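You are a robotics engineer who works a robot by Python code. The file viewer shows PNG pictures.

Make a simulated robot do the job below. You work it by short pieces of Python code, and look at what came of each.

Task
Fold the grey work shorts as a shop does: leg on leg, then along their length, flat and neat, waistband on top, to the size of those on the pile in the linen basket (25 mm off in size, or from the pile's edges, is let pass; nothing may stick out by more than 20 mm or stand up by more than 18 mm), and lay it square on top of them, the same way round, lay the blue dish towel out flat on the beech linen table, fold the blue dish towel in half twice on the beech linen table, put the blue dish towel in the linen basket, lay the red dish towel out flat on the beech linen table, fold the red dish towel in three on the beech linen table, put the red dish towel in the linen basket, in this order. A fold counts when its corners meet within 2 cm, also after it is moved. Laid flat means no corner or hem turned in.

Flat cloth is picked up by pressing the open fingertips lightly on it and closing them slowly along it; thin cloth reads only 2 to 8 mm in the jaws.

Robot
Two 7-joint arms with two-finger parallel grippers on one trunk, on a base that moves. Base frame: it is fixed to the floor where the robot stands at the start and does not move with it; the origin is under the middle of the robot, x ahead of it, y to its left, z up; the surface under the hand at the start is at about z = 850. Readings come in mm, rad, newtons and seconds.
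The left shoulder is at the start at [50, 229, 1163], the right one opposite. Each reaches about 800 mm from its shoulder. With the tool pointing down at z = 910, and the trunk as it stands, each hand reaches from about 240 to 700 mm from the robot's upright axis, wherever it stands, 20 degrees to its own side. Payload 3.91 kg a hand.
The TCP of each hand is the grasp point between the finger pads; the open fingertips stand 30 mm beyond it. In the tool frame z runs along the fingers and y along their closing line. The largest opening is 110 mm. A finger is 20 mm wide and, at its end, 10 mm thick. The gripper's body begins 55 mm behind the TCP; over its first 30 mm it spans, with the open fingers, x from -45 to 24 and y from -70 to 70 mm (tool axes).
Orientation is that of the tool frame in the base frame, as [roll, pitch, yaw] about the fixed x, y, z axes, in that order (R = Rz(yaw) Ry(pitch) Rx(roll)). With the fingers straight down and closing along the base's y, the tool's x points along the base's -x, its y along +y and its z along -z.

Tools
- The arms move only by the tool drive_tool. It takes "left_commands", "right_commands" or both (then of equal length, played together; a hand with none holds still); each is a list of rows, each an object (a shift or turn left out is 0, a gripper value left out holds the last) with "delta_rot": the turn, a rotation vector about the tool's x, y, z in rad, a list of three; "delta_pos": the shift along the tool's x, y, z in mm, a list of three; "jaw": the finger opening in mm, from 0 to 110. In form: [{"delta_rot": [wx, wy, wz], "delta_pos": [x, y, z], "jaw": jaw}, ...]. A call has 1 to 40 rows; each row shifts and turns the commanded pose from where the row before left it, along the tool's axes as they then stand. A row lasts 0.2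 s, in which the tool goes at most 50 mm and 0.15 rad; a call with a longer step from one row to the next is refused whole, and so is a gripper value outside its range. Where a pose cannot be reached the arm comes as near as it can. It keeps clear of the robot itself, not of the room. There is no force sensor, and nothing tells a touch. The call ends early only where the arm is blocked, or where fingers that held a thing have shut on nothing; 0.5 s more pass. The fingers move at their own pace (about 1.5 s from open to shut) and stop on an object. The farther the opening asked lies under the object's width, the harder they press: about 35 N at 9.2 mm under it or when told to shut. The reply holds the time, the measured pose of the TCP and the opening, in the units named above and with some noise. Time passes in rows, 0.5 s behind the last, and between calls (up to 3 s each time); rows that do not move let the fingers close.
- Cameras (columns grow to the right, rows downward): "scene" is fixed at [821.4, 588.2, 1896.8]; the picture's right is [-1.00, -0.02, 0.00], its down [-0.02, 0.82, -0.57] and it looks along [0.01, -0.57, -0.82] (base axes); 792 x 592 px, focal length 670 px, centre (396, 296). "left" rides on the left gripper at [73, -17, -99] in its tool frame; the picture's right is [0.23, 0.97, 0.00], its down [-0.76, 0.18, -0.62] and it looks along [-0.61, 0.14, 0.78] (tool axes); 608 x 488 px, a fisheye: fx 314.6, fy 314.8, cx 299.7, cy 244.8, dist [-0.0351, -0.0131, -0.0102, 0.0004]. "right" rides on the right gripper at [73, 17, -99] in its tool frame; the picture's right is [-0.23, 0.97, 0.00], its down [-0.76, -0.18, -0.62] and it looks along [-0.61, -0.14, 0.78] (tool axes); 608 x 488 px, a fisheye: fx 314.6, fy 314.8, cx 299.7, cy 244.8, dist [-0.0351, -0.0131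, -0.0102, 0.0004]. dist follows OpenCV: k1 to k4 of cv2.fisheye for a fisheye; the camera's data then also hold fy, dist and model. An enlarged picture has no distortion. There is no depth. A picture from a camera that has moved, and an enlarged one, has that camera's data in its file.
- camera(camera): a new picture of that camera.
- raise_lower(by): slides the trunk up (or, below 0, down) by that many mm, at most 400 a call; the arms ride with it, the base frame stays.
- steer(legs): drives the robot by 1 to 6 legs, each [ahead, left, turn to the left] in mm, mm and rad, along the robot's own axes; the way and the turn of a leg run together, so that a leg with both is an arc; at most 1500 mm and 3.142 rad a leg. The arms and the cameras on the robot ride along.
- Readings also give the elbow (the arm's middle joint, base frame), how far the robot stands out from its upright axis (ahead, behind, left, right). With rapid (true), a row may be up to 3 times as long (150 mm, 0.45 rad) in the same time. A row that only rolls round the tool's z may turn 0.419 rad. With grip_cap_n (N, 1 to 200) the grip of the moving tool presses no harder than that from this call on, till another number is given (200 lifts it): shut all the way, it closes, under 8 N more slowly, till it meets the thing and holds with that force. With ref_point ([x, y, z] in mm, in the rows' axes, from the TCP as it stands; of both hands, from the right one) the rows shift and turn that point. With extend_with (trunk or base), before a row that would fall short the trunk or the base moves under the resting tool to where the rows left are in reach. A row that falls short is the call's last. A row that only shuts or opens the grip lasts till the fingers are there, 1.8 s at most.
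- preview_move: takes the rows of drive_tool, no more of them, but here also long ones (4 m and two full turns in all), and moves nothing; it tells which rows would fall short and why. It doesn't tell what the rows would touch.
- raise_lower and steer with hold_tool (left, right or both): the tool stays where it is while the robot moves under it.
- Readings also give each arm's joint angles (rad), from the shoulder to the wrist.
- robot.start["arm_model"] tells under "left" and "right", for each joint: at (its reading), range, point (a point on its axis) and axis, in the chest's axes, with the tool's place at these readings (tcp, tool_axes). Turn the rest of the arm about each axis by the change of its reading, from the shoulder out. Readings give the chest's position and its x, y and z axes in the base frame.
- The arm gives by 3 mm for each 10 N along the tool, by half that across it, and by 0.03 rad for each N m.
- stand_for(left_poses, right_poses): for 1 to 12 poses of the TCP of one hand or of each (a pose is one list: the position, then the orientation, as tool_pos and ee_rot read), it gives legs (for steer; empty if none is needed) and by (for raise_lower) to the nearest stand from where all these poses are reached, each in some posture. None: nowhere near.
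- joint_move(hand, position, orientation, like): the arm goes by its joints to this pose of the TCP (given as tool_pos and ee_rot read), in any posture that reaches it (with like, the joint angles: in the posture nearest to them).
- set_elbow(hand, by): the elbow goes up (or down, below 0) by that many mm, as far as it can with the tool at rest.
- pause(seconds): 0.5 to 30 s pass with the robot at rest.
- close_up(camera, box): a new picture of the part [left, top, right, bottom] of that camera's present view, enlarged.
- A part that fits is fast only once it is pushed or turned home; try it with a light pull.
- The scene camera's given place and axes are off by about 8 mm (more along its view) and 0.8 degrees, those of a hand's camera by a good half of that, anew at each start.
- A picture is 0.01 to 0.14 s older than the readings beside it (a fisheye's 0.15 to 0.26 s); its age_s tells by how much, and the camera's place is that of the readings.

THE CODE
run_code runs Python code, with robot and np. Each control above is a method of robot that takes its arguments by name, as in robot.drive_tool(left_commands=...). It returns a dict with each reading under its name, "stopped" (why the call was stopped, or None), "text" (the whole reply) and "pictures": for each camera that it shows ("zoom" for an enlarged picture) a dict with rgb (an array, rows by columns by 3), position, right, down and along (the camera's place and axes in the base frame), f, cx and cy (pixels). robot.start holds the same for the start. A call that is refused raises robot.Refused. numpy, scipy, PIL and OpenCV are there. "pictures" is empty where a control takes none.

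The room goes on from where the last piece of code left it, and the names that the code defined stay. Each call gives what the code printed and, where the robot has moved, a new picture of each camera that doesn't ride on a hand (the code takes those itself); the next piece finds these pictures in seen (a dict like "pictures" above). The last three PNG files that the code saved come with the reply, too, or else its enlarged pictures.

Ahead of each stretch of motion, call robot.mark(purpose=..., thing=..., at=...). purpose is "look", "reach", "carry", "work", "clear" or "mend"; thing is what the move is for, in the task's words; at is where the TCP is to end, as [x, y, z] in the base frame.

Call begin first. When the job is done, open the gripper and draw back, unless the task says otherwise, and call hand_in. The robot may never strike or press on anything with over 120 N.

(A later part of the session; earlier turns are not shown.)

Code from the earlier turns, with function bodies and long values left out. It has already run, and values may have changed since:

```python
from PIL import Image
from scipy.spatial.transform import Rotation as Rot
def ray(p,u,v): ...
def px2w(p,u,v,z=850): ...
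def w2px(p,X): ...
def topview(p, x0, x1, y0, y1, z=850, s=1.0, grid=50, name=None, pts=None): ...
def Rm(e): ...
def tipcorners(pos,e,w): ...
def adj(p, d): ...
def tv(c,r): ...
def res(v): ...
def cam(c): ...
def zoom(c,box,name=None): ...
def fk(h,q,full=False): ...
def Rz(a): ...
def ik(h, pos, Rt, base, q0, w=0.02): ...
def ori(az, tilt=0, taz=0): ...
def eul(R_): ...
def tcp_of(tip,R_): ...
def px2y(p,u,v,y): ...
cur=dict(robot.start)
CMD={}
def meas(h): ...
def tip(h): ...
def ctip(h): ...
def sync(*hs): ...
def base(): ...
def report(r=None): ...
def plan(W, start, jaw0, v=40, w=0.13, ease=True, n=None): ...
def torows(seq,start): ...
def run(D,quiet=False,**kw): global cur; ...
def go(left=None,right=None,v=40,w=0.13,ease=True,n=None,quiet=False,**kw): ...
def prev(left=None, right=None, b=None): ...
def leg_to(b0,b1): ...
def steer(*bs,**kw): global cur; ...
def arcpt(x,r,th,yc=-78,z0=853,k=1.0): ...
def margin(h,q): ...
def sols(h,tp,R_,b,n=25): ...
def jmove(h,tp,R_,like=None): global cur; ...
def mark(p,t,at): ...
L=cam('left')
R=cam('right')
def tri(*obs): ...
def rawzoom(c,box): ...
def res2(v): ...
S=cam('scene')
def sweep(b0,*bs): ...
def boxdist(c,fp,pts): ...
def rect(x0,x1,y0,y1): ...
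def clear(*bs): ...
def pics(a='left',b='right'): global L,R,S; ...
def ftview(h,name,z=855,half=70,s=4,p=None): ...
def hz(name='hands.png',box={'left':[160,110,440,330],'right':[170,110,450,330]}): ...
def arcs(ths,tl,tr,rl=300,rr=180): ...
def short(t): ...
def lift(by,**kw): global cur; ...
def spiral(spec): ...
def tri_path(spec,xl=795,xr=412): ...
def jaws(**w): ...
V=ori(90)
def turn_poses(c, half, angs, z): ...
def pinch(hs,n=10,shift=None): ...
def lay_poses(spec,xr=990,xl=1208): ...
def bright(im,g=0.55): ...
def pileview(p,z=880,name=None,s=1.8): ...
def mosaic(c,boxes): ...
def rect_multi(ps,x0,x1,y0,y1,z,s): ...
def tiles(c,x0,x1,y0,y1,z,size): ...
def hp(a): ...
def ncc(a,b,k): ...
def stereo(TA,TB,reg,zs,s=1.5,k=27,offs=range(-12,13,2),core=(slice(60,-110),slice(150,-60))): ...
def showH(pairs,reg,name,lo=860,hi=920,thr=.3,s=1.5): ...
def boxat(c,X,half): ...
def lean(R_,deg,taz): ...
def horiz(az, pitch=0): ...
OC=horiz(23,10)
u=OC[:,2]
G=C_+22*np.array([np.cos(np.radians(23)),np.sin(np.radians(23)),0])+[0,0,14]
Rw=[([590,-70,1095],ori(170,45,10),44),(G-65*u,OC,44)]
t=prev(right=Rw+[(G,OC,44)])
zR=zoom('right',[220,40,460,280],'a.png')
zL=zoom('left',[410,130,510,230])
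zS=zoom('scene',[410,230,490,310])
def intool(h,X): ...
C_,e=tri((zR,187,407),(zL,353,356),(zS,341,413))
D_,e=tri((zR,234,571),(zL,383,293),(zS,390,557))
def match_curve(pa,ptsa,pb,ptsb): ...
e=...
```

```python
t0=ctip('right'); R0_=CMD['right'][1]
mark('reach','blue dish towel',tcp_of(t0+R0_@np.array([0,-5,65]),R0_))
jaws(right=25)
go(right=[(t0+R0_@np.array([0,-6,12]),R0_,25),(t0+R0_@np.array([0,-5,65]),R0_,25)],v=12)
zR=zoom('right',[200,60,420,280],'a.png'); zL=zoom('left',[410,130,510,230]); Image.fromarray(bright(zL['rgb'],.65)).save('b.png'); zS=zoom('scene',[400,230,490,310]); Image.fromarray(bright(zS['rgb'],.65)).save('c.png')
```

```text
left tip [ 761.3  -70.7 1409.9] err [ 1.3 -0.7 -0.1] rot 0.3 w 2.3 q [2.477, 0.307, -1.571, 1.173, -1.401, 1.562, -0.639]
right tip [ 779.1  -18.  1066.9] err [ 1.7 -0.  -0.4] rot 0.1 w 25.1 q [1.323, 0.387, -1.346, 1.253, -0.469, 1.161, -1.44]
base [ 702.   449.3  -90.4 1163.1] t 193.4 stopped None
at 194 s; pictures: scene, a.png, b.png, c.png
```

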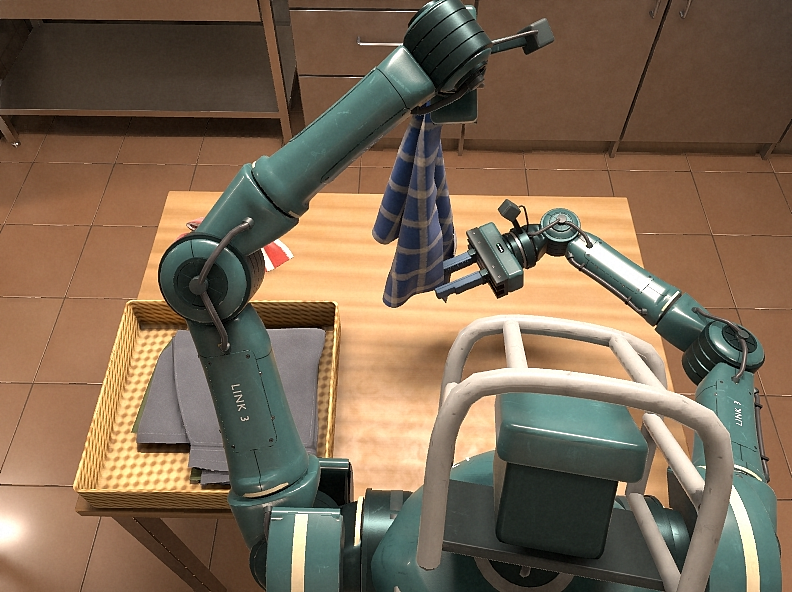

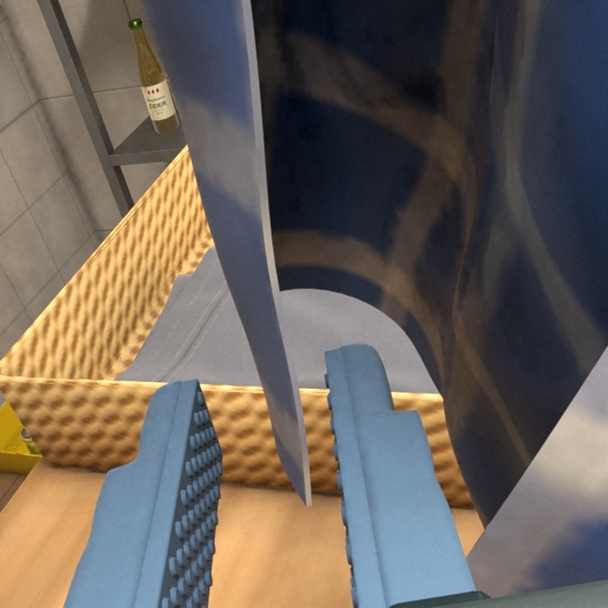

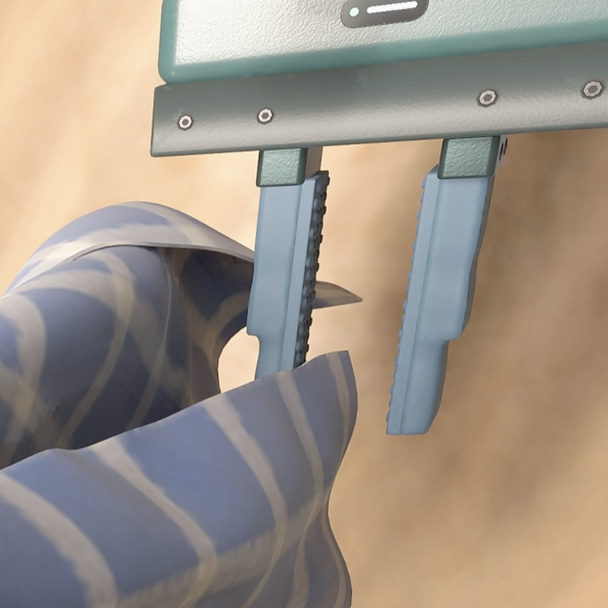

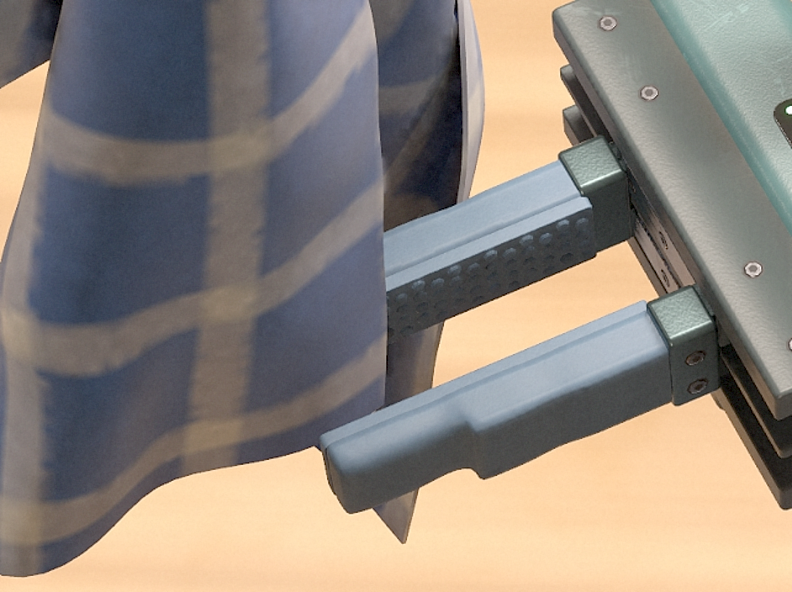

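```python
jaws(right=0); report()
def slerpR(A,B,s): return A@Rot.from_rotvec(s*Rot.from_matrix(A.T@B).as_rotvec()).as_matrix()
def swing(endL,RL,endR,RR,n=6,sag=12):
    a,b=ctip('left'),ctip('right'); m0=(a+b)/2; m1=(np.array(endL)+np.array(endR))/2.
    d0=a-b; d1=np.array(endL,float)-np.array(endR); l0,l1=np.linalg.norm(d0),np.linalg.norm(d1)
    ax=np.cross(d0,d1); ang=np.arctan2(np.linalg.norm(ax),d0@d1); ax/=np.linalg.norm(ax); Lw=[];Rw=[]
    for s in np.linspace(0,1,n+1)[1:]:
        d=Rot.from_rotvec(ax*ang*s).apply(d0/l0)*(l0+(l1-l0)*s-sag*np.sin(np.pi*s)); m=m0+(m1-m0)*s
        Lw.append((m+d/2,slerpR(CMD['left'][1],RL,s)));Rw.append((m-d/2,slerpR(CMD['right'][1],RR,s)))
    return Lw,Rw
print(np.linalg.norm(ctip('left')-ctip('right')))
Lw,Rw=swing([832,130,1200],ori(90,20,90),[497,130,1200],ori(180,15,90))
t=prev(Lw,Rw);print(t)
if 'every row' in t and cur['right_gripper_width']>0.3:
    mark('work','blue dish towel',tcp_of(*Lw[-1]))
    go(left=Lw,right=Rw,v=30,w=0.12)
    pics()
```

```text
left tip [ 761.4  -70.7 1409.9] err [ 1.4 -0.7 -0.1] rot 0.3 w 2.3 q [2.477, 0.307, -1.571, 1.173, -1.401, 1.562, -0.639]
right tip [ 778.4  -18.3 1067.2] err [ 1.  -0.3 -0.1] rot 0.1 w 1.8 q [1.323, 0.389, -1.346, 1.253, -0.469, 1.162, -1.44]
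base [ 702.   449.3  -90.4 1163.1] t 194.5 stopped None
347.058808638617
every row is in reach
left tip [ 833.3  129.1 1200.3] err [ 1.3 -0.9  0.3] rot 0.2 w 2.3 q [2.557, 0.529, -2.066, 1.696, -0.464, 1.784, 1.0]
right tip [ 498.1  130.4 1200.4] err [1.1 0.4 0.4] rot 0.3 w 1.8 q [2.316, 0.806, -1.686, 1.791, -0.721, 1.986, -0.449]
base [ 702.1  449.2  -90.4 1162.2] t 198.7 stopped None
at 200 s; pictures: scene, hands.png
```

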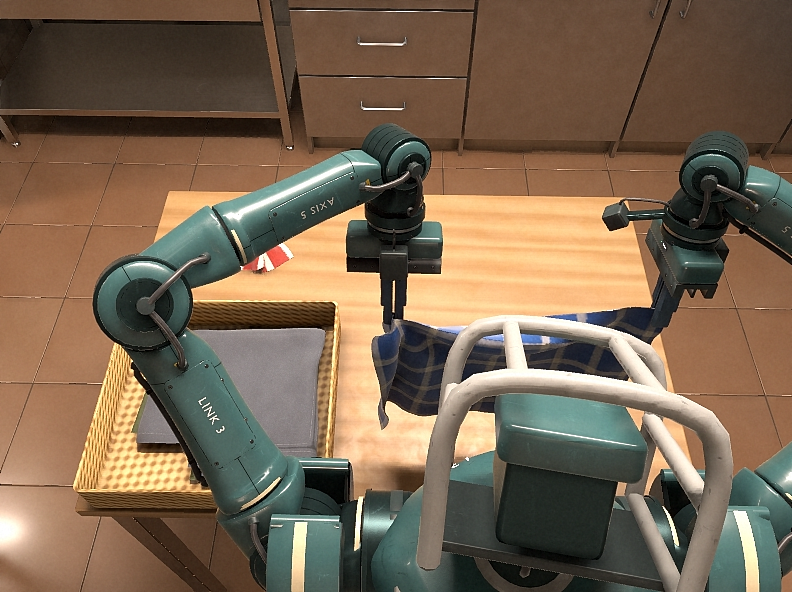

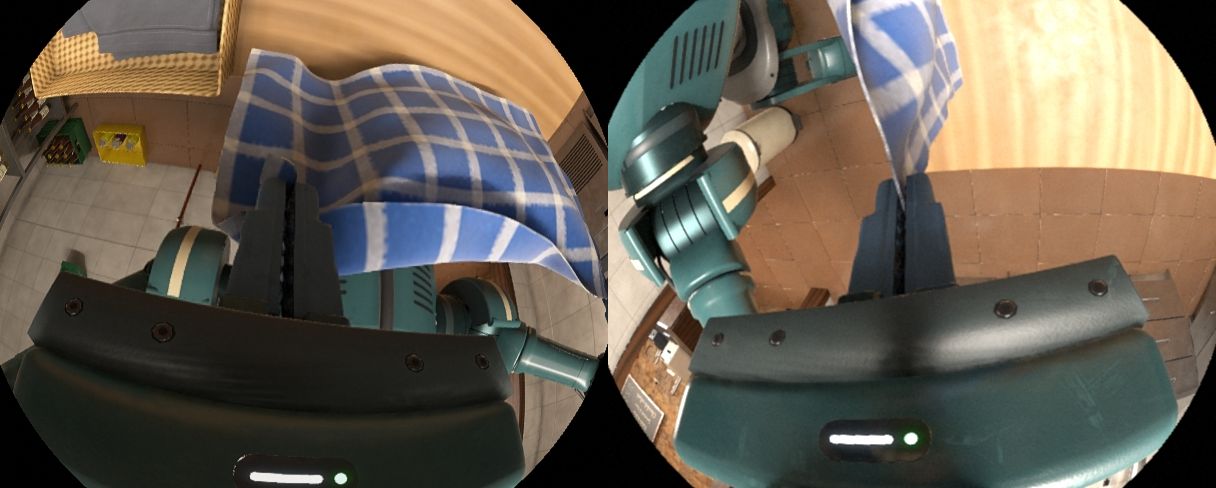

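```python
pics()
print('B',tri((L,249,48),(S,383,428)))
zL=zoom('left',[200,20,608,310],'a.png'); zR=zoom('right',[200,0,400,200],'b.png'); zS=zoom('scene',[360,300,480,440],'c.png')
```

```text
B (array([870. , 164.5, 963.9]), array([23.3, 23.3]))
at 201 s; pictures: a.png, b.png, c.png
```

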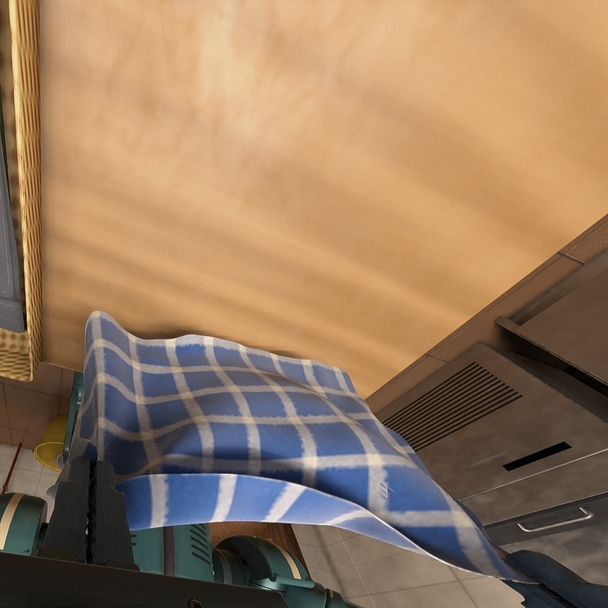

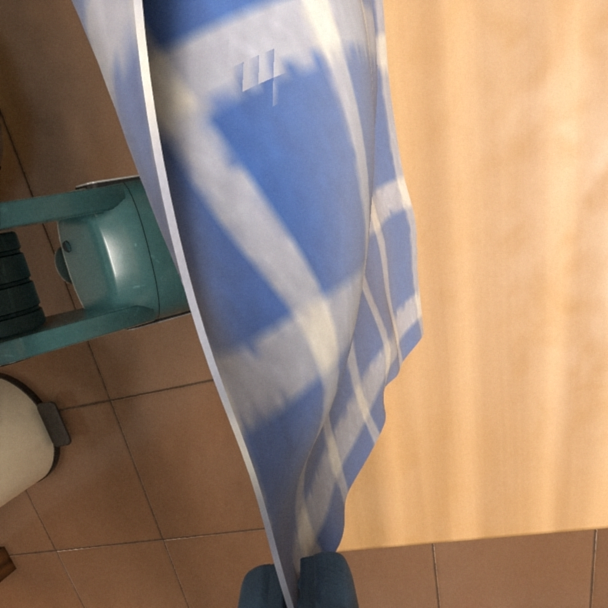

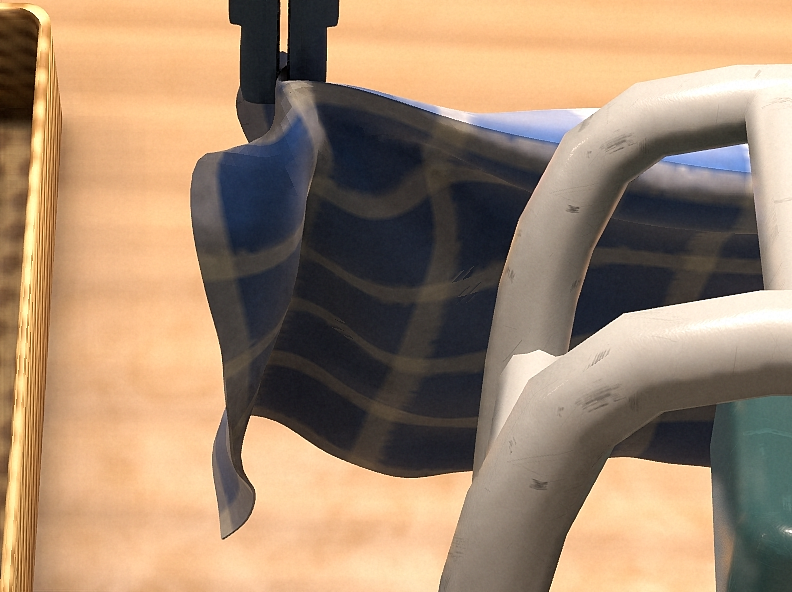

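```python
spec=[(200,1135,22,18),(185,1098,25,22),(110,1025,28,28),(20,940,22,32),(-35,890,12,32),(-75,866,5,28)]
Lw=[([828,y,z_],ori(90,a,90)) for y,z_,a,b in spec]; Rw=[([485,y,z_],ori(180,b,90)) for y,z_,a,b in spec]
t=prev(Lw,Rw);print(t)
if 'every row' in t:
    mark('work','blue dish towel',tcp_of(*Lw[-1]))
    go(left=Lw,right=Rw,v=20)
    pics(); Image.fromarray(np.hstack([topview(p,420,920,-150,270,z=855,s=1.2) for p in (L,R,S)])).save('a.png')
```

```text
every row is in reach
left tip [829.  -75.5 866.6] err [ 1.  -0.5  0.6] rot 0.2 w 2.3 q [1.768, 0.344, -2.173, 1.306, -1.15, 1.182, 0.805]
right tip [486.  -74.4 867.5] err [1.  0.6 1.5] rot 0.2 w 1.8 q [1.534, 0.279, -1.997, 0.684, -1.077, 1.735, -1.227]
base [ 702.2  449.6  -90.4 1162.4] t 206.6 stopped None
at 207 s; pictures: scene, hands.png, a.png
```

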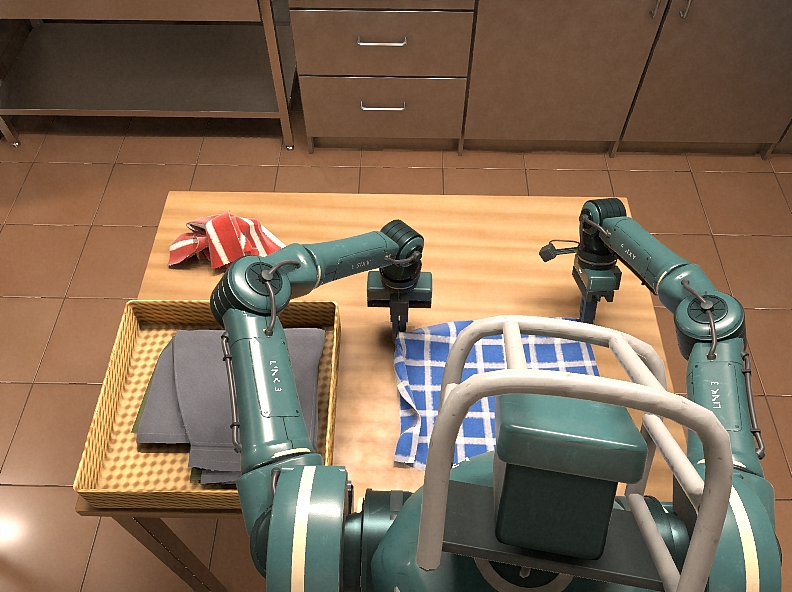

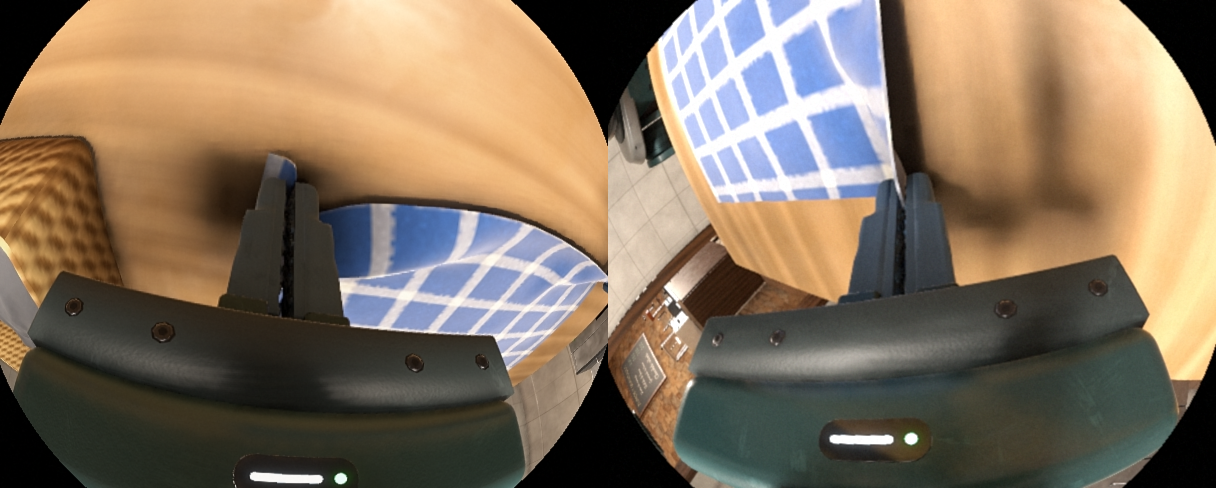

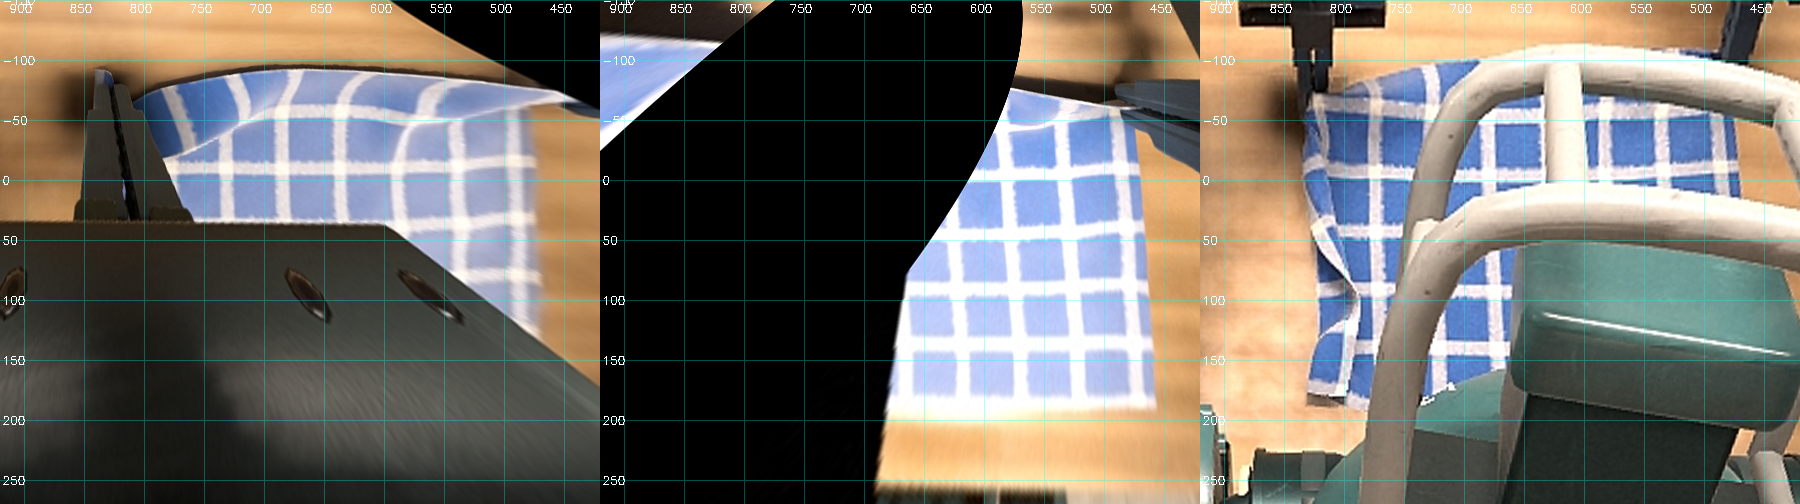

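```python
print(cur['time_s'],cur['left_gripper_width'],cur['right_gripper_width'])
zS=zoom('scene',[350,300,510,480],'a.png'); topview(zS,700,920,-130,230,z=855,s=2.6,grid=20,name='b.png');
```

```text
206.6 2.3 1.8
at 207 s; pictures: a.png, b.png
```

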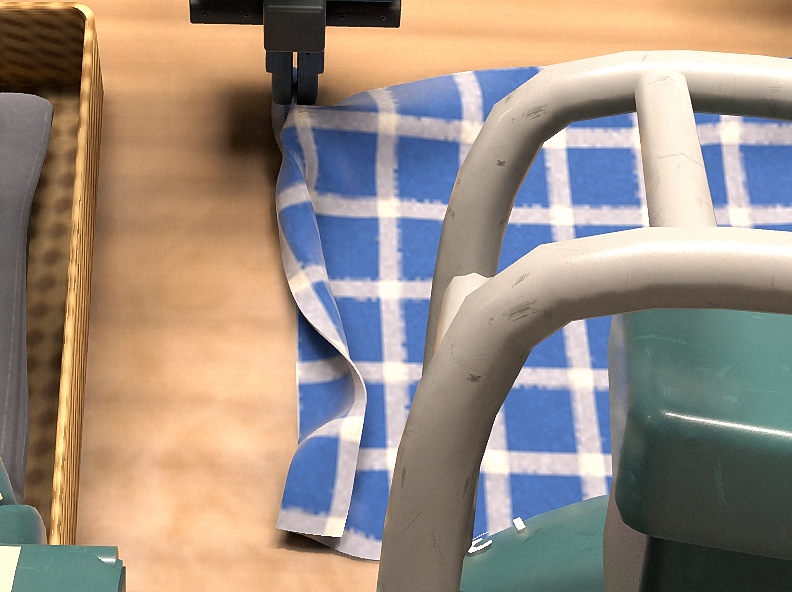

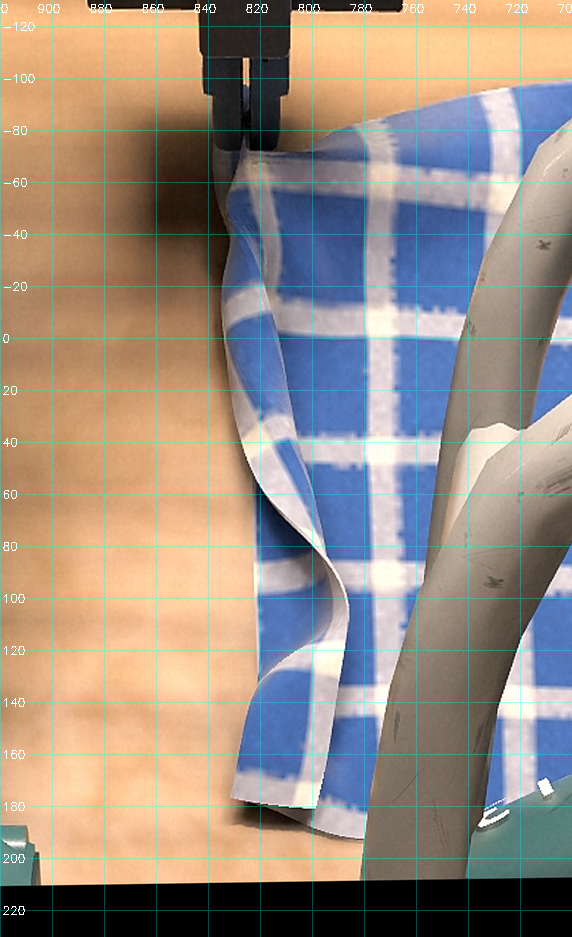

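```python
mark('clear','blue dish towel',[828,-75,960])
go(left=[([828,-77,861],ori(90,3,90),0)],right=[([485,-77,863],None,0)],v=5,quiet=True)
jaws(left=30,right=14)
go(left=[([830,-78,868],None,34),([830,-70,900],None,34),([800,20,1000],ori(130),90)],right=[([485,-100,864],None,14),([490,-104,900],ori(180,22,90),30),([560,20,1000],ori(130),80)],v=24)
pics(); Image.fromarray(np.hstack([topview(p,420,920,-150,270,z=855,s=1.2) for p in (L,R,S)])).save('a.png')
```

```text
left tip [ 801.2   19.4 1000.2] err [ 1.2 -0.6  0.2] rot 0.4 w 90.9 q [2.218, 0.433, -2.19, 1.833, -1.047, 1.169, 1.813]
right tip [ 561.3   20.1 1000.2] err [1.3 0.1 0.2] rot 0.3 w 81.0 q [2.142, 0.592, -2.096, 1.873, -1.166, 1.278, 0.398]
base [ 702.3  449.2  -90.4 1162.8] t 211.5 stopped None
at 212 s; pictures: scene, hands.png, a.png
```

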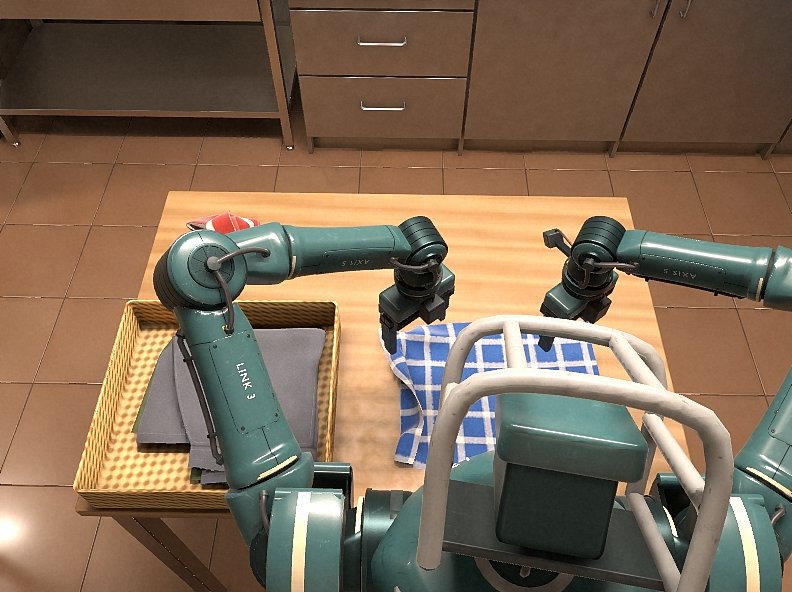

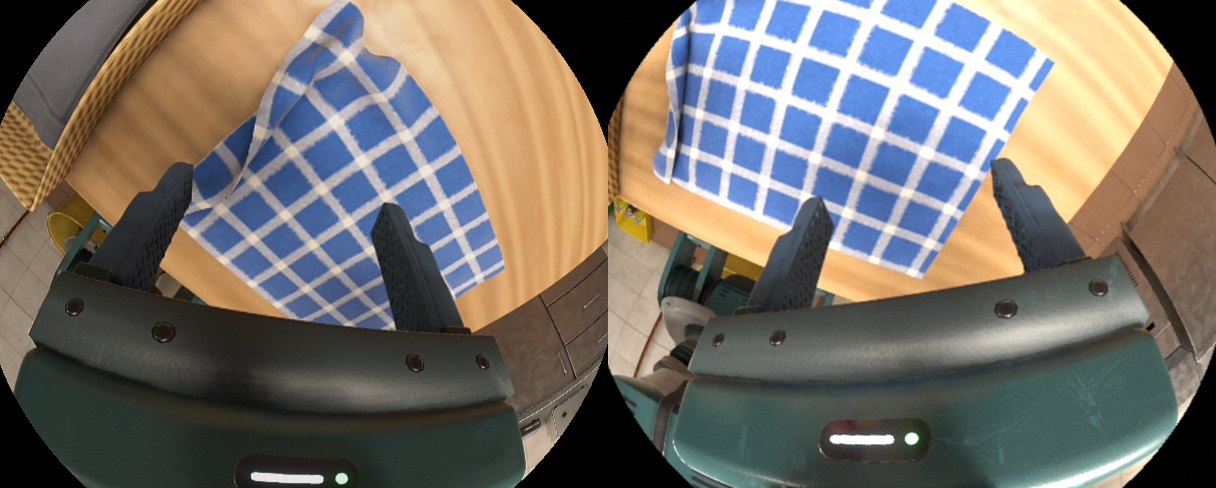

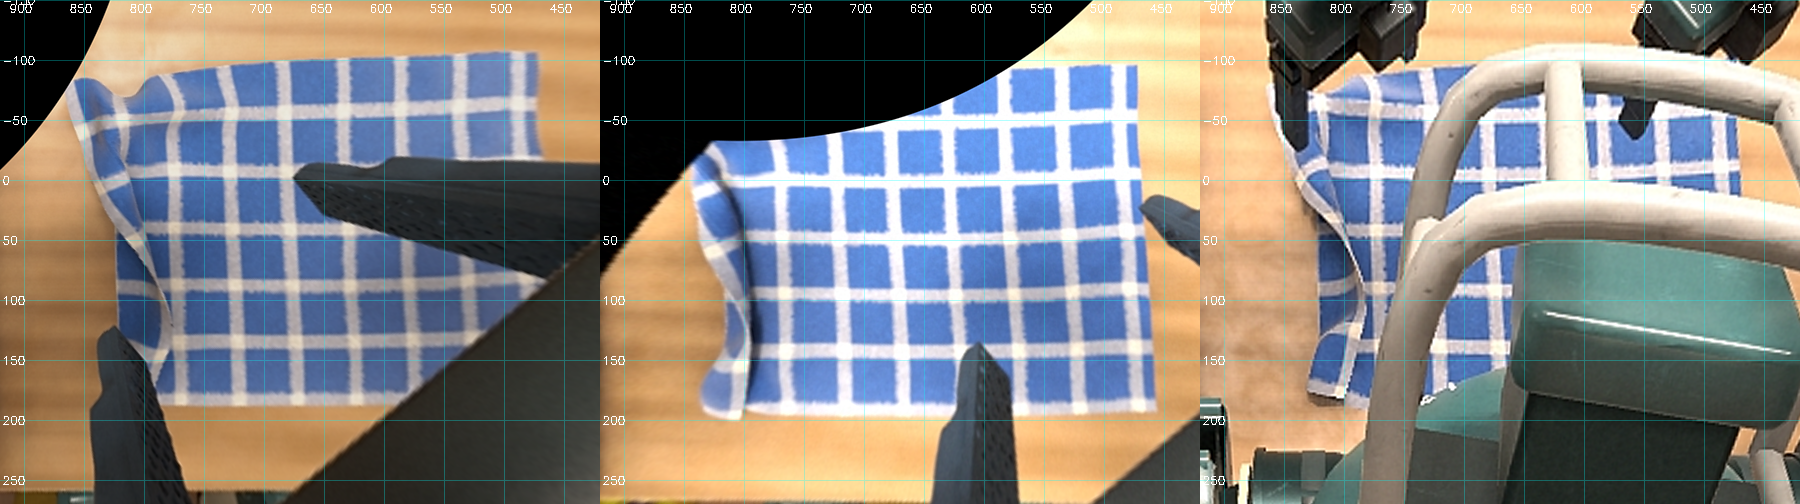

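```python
V180=ori(180)
Lw=[([770,95,920],V180,104),([768,103,875],V180,104),([768,103,858.5],V180,104)]
Rw=[([600,70,920],V,80),([600,75,875],V,80),([600,75,854],V,80)]
L2=[([830,103,858.5],V180),([878,103,859],V180),([884,100,885],V180)]
t=prev(Lw+L2,Rw+[Rw[-1]]*3);print(t)
if 'every row' in t:
    mark('mend','blue dish towel',[878,103,889])
    go(left=Lw,right=Rw,v=24)
    go(left=L2,v=14)
    pics(); zS=zoom('scene',[350,300,510,480],'a.png')
```

```text
every row is in reach
left tip [768.7 102.4 858.9] err [ 0.7 -0.6  0.4] rot 0.1 w 103.3 q [2.217, 0.009, -2.557, 2.065, -1.124, 0.517, 3.016]
right tip [601.3  75.2 853.8] err [ 1.3  0.2 -0.2] rot 0.1 w 81.0 q [1.883, 0.436, -2.231, 2.009, -1.513, 0.983, 1.454]
base [ 702.2  449.2  -90.4 1162.3] t 214.2 stopped None
left tip [884.9  99.1 885.6] err [ 0.9 -0.9  0.6] rot 0.1 w 103.3 q [2.155, 0.665, -2.468, 2.22, -1.471, 0.913, 2.89]
right tip [601.4  75.1 853.9] err [ 1.4  0.1 -0.1] rot 0.2 w 81.0 q [1.883, 0.436, -2.231, 2.011, -1.511, 0.983, 1.452]
base [ 702.1  449.1  -90.4 1162. ] t 217.0 stopped None
at 217 s; pictures: scene, hands.png, a.png
```

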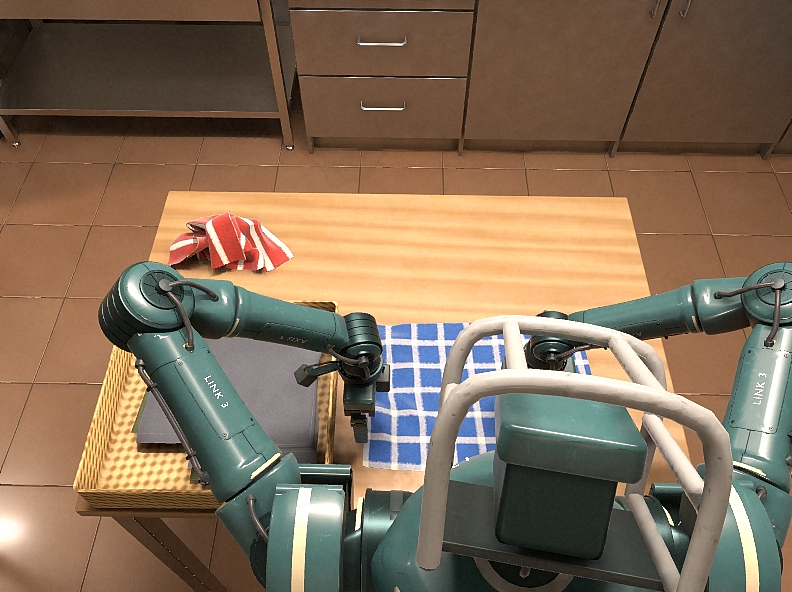

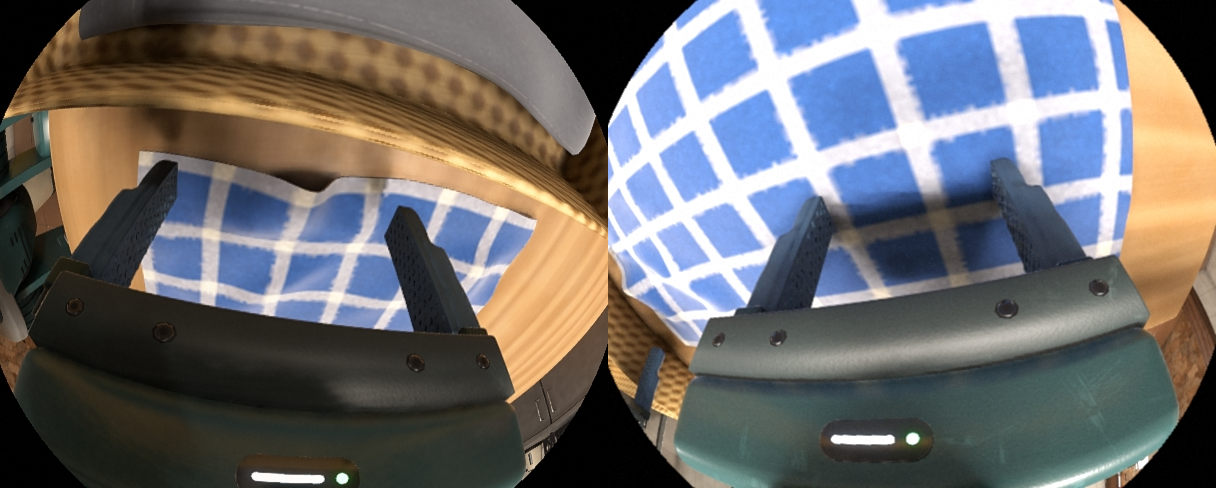

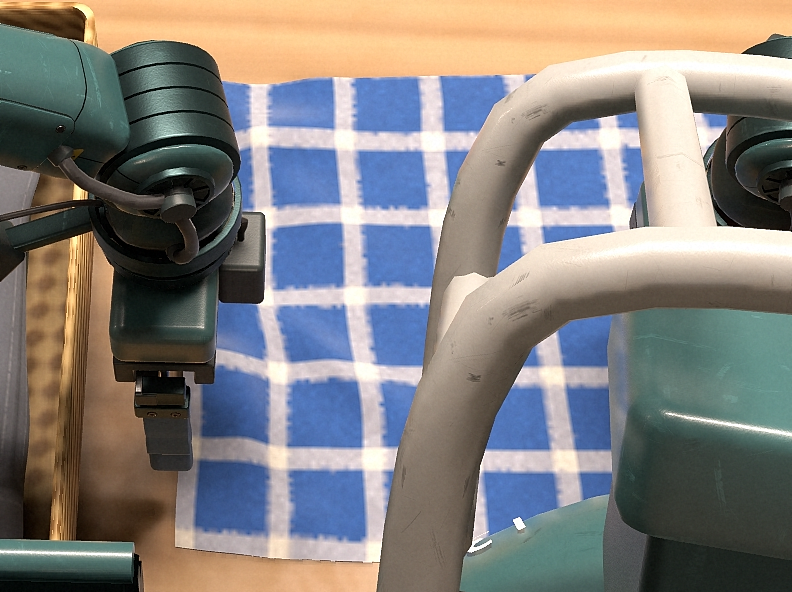

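```python
mark('clear','blue dish towel',[800,110,1080])
go(left=[([870,105,950],ori(160),80),([800,130,1060],ori(100),50)],right=[([600,65,930],V,70),([580,-30,1060],V,50)],v=32)
pics(); Image.fromarray(np.hstack([topview(p,430,930,-150,270,z=853,s=1.2) for p in (L,R,S)])).save('a.png')
```

```text
left tip [ 800.8  129.3 1060.3] err [ 0.8 -0.7  0.3] rot 0.4 w 50.4 q [2.218, 0.625, -1.819, 2.169, -1.054, 1.41, 1.62]
right tip [ 581.   -29.6 1059.8] err [ 1.   0.4 -0.2] rot 0.1 w 51.1 q [2.119, 0.476, -1.969, 1.574, -1.086, 1.459, 0.963]
base [ 702.1  449.1  -90.4 1162.6] t 220.1 stopped None
at 220 s; pictures: scene, hands.png, a.png
```

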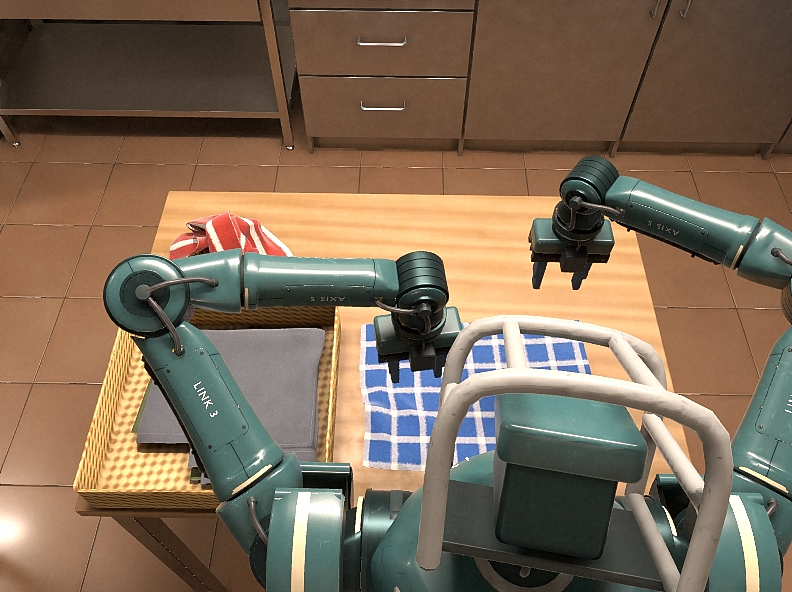

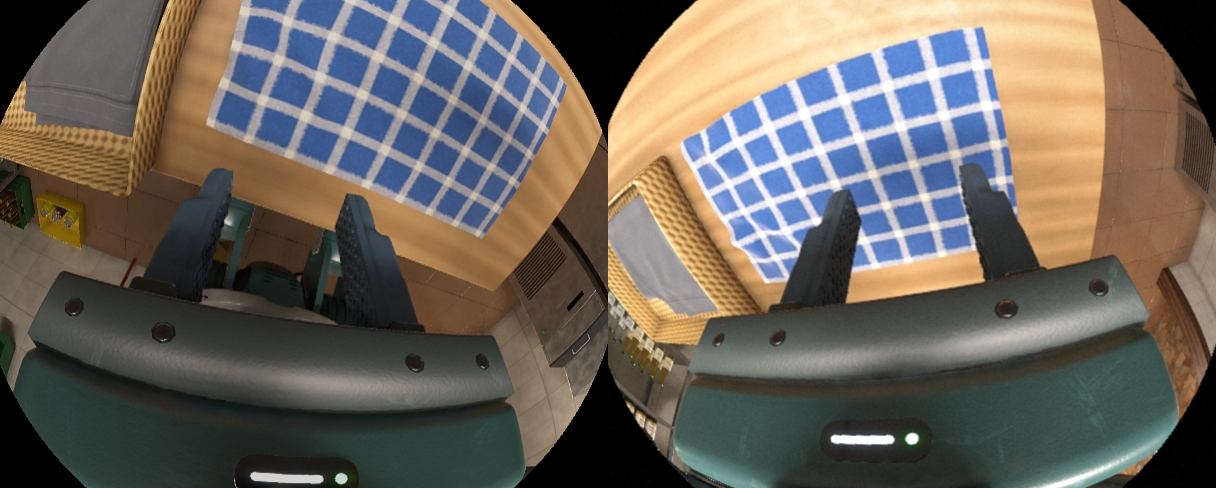

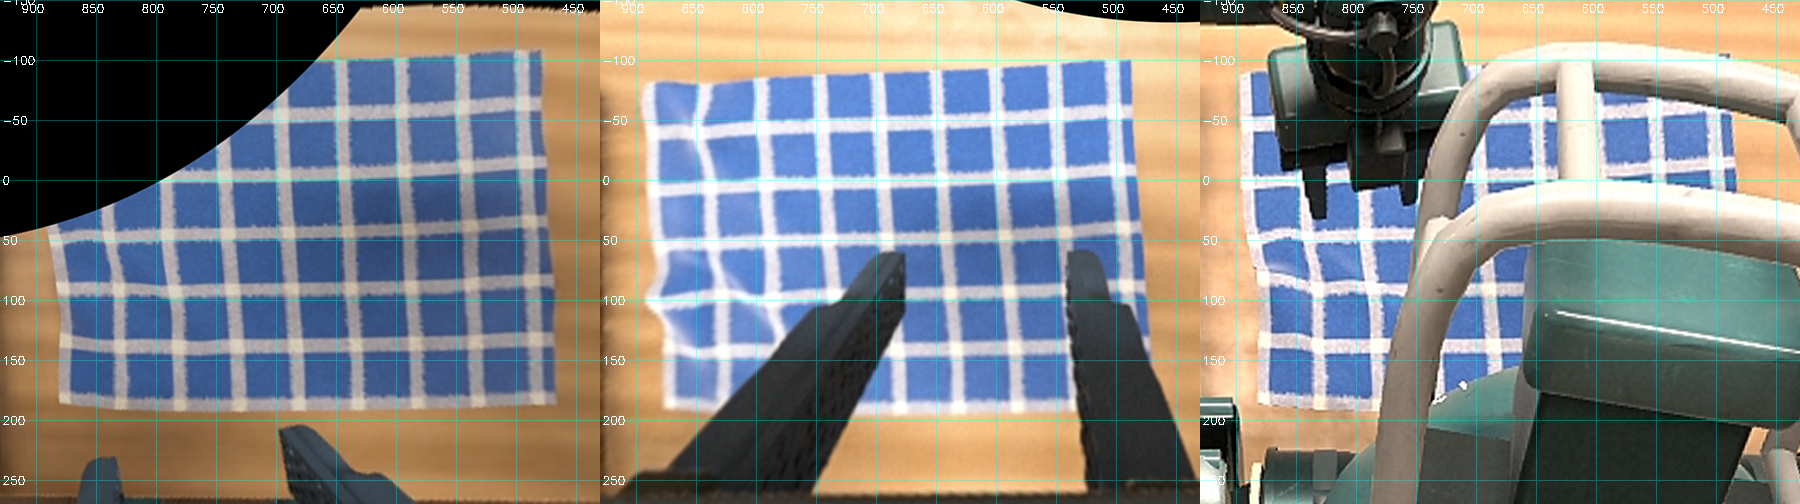

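```python
mark('work','blue dish towel',[855,98,884])
go(left=[([850,95,930],V,28),([855,90,880],V,28),([855,92,862],V,28),([856,99,853],V,28)],v=20)
go(left=[([855,99,880],V,32),([790,150,1000],V,44)],v=30)
pics(); Image.fromarray(np.hstack([topview(p,430,930,-150,270,z=853,s=1.2) for p in (L,R,S)])).save('a.png')
```

```text
left tip [856.5  97.5 853.8] err [ 0.5 -1.5  0.8] rot 0.2 w 27.4 q [1.805, 0.707, -2.164, 2.162, -1.67, 1.11, 1.435]
right tip [ 581.1  -29.4 1059.9] err [ 1.1  0.6 -0.1] rot 0.1 w 51.1 q [2.119, 0.476, -1.97, 1.576, -1.087, 1.457, 0.965]
base [ 702.1  449.2  -90.4 1163.5] t 223.1 stopped None
left tip [ 791.5  149.7 1000.3] err [ 1.5 -0.3  0.3] rot 0.4 w 44.4 q [2.091, 0.581, -1.861, 2.283, -1.225, 1.306, 1.592]
right tip [ 581.3  -29.5 1059.9] err [ 1.3  0.5 -0.1] rot 0.1 w 51.1 q [2.121, 0.476, -1.969, 1.576, -1.087, 1.457, 0.965]
base [ 702.1  449.2  -90.4 1163. ] t 225.1 stopped None
at 225 s; pictures: scene, hands.png, a.png
```

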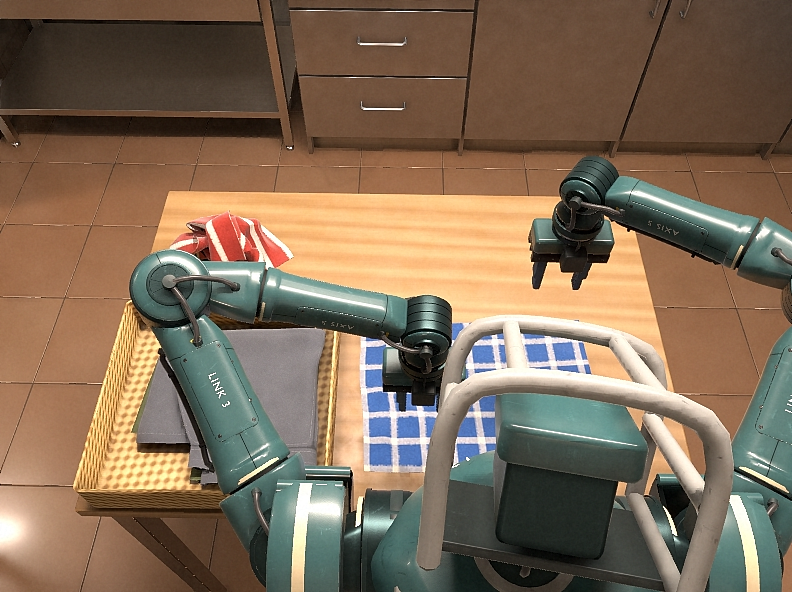

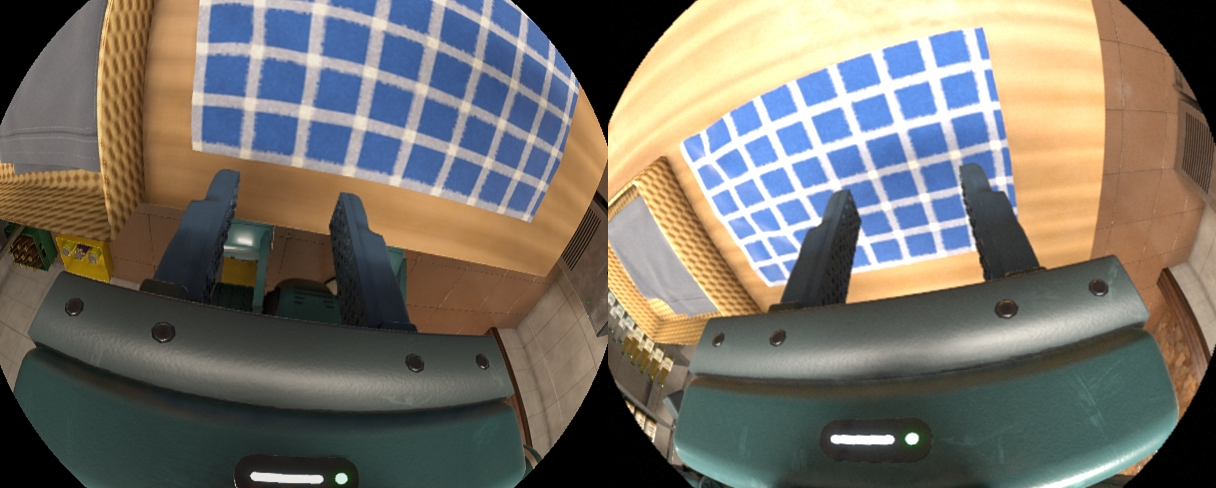

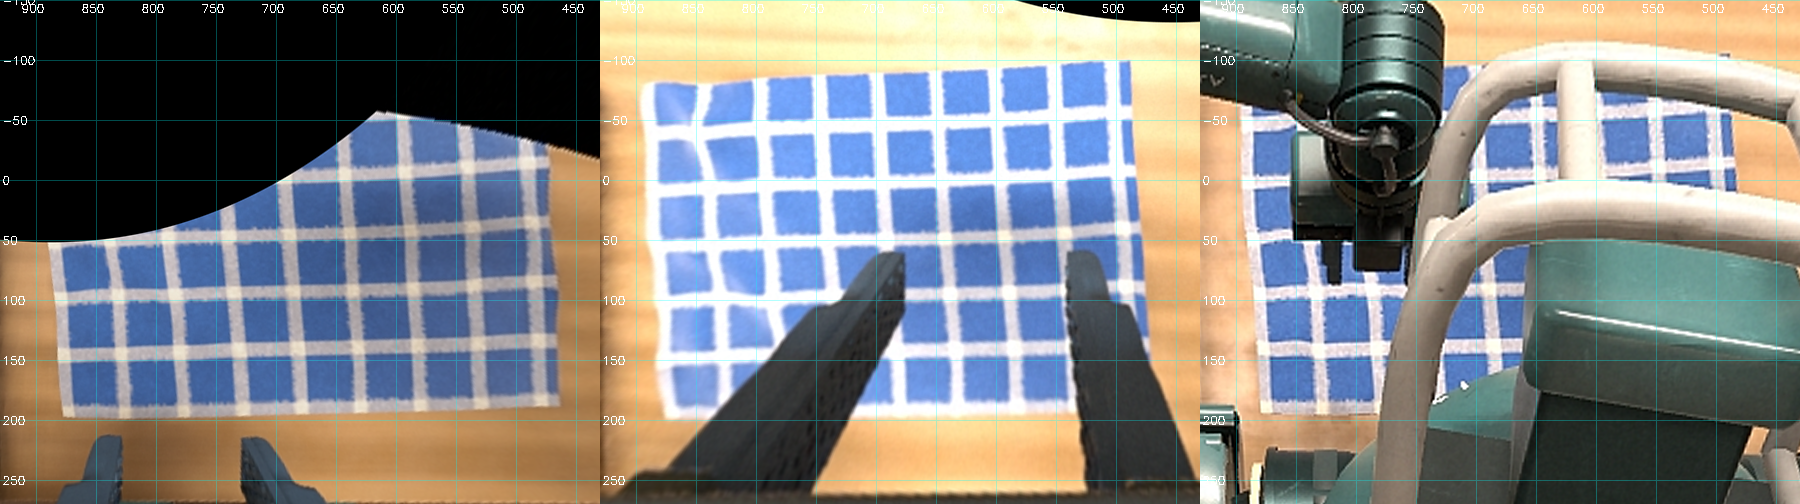

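```python
VT=ori(93)
mark('reach','blue dish towel',[671,175,883])
go(left=[([690,172,930],VT,34),([671.5,175,885],VT,34)],right=[([675,-72,930],VT,34),([684.5,-74,885],VT,34)],v=28)
pics(); Image.fromarray(np.hstack([ftview('left',None,z=853,half=80,s=3.6),ftview('right',None,z=853,half=80,s=3.6)])).save('a.png')
```

```text
left tip [672.2 174.3 885.7] err [ 0.7 -0.7  0.7] rot 0.3 w 34.3 q [1.874, 0.052, -2.0, 2.068, -1.477, 1.068, 1.981]
right tip [684.8 -73.5 884.8] err [ 0.3  0.5 -0.2] rot 0.3 w 34.0 q [1.747, 0.099, -2.065, 1.216, -1.216, 1.201, 0.951]
base [ 702.1  449.2  -90.4 1163. ] t 228.2 stopped None
at 228 s; pictures: scene, hands.png, a.png
```

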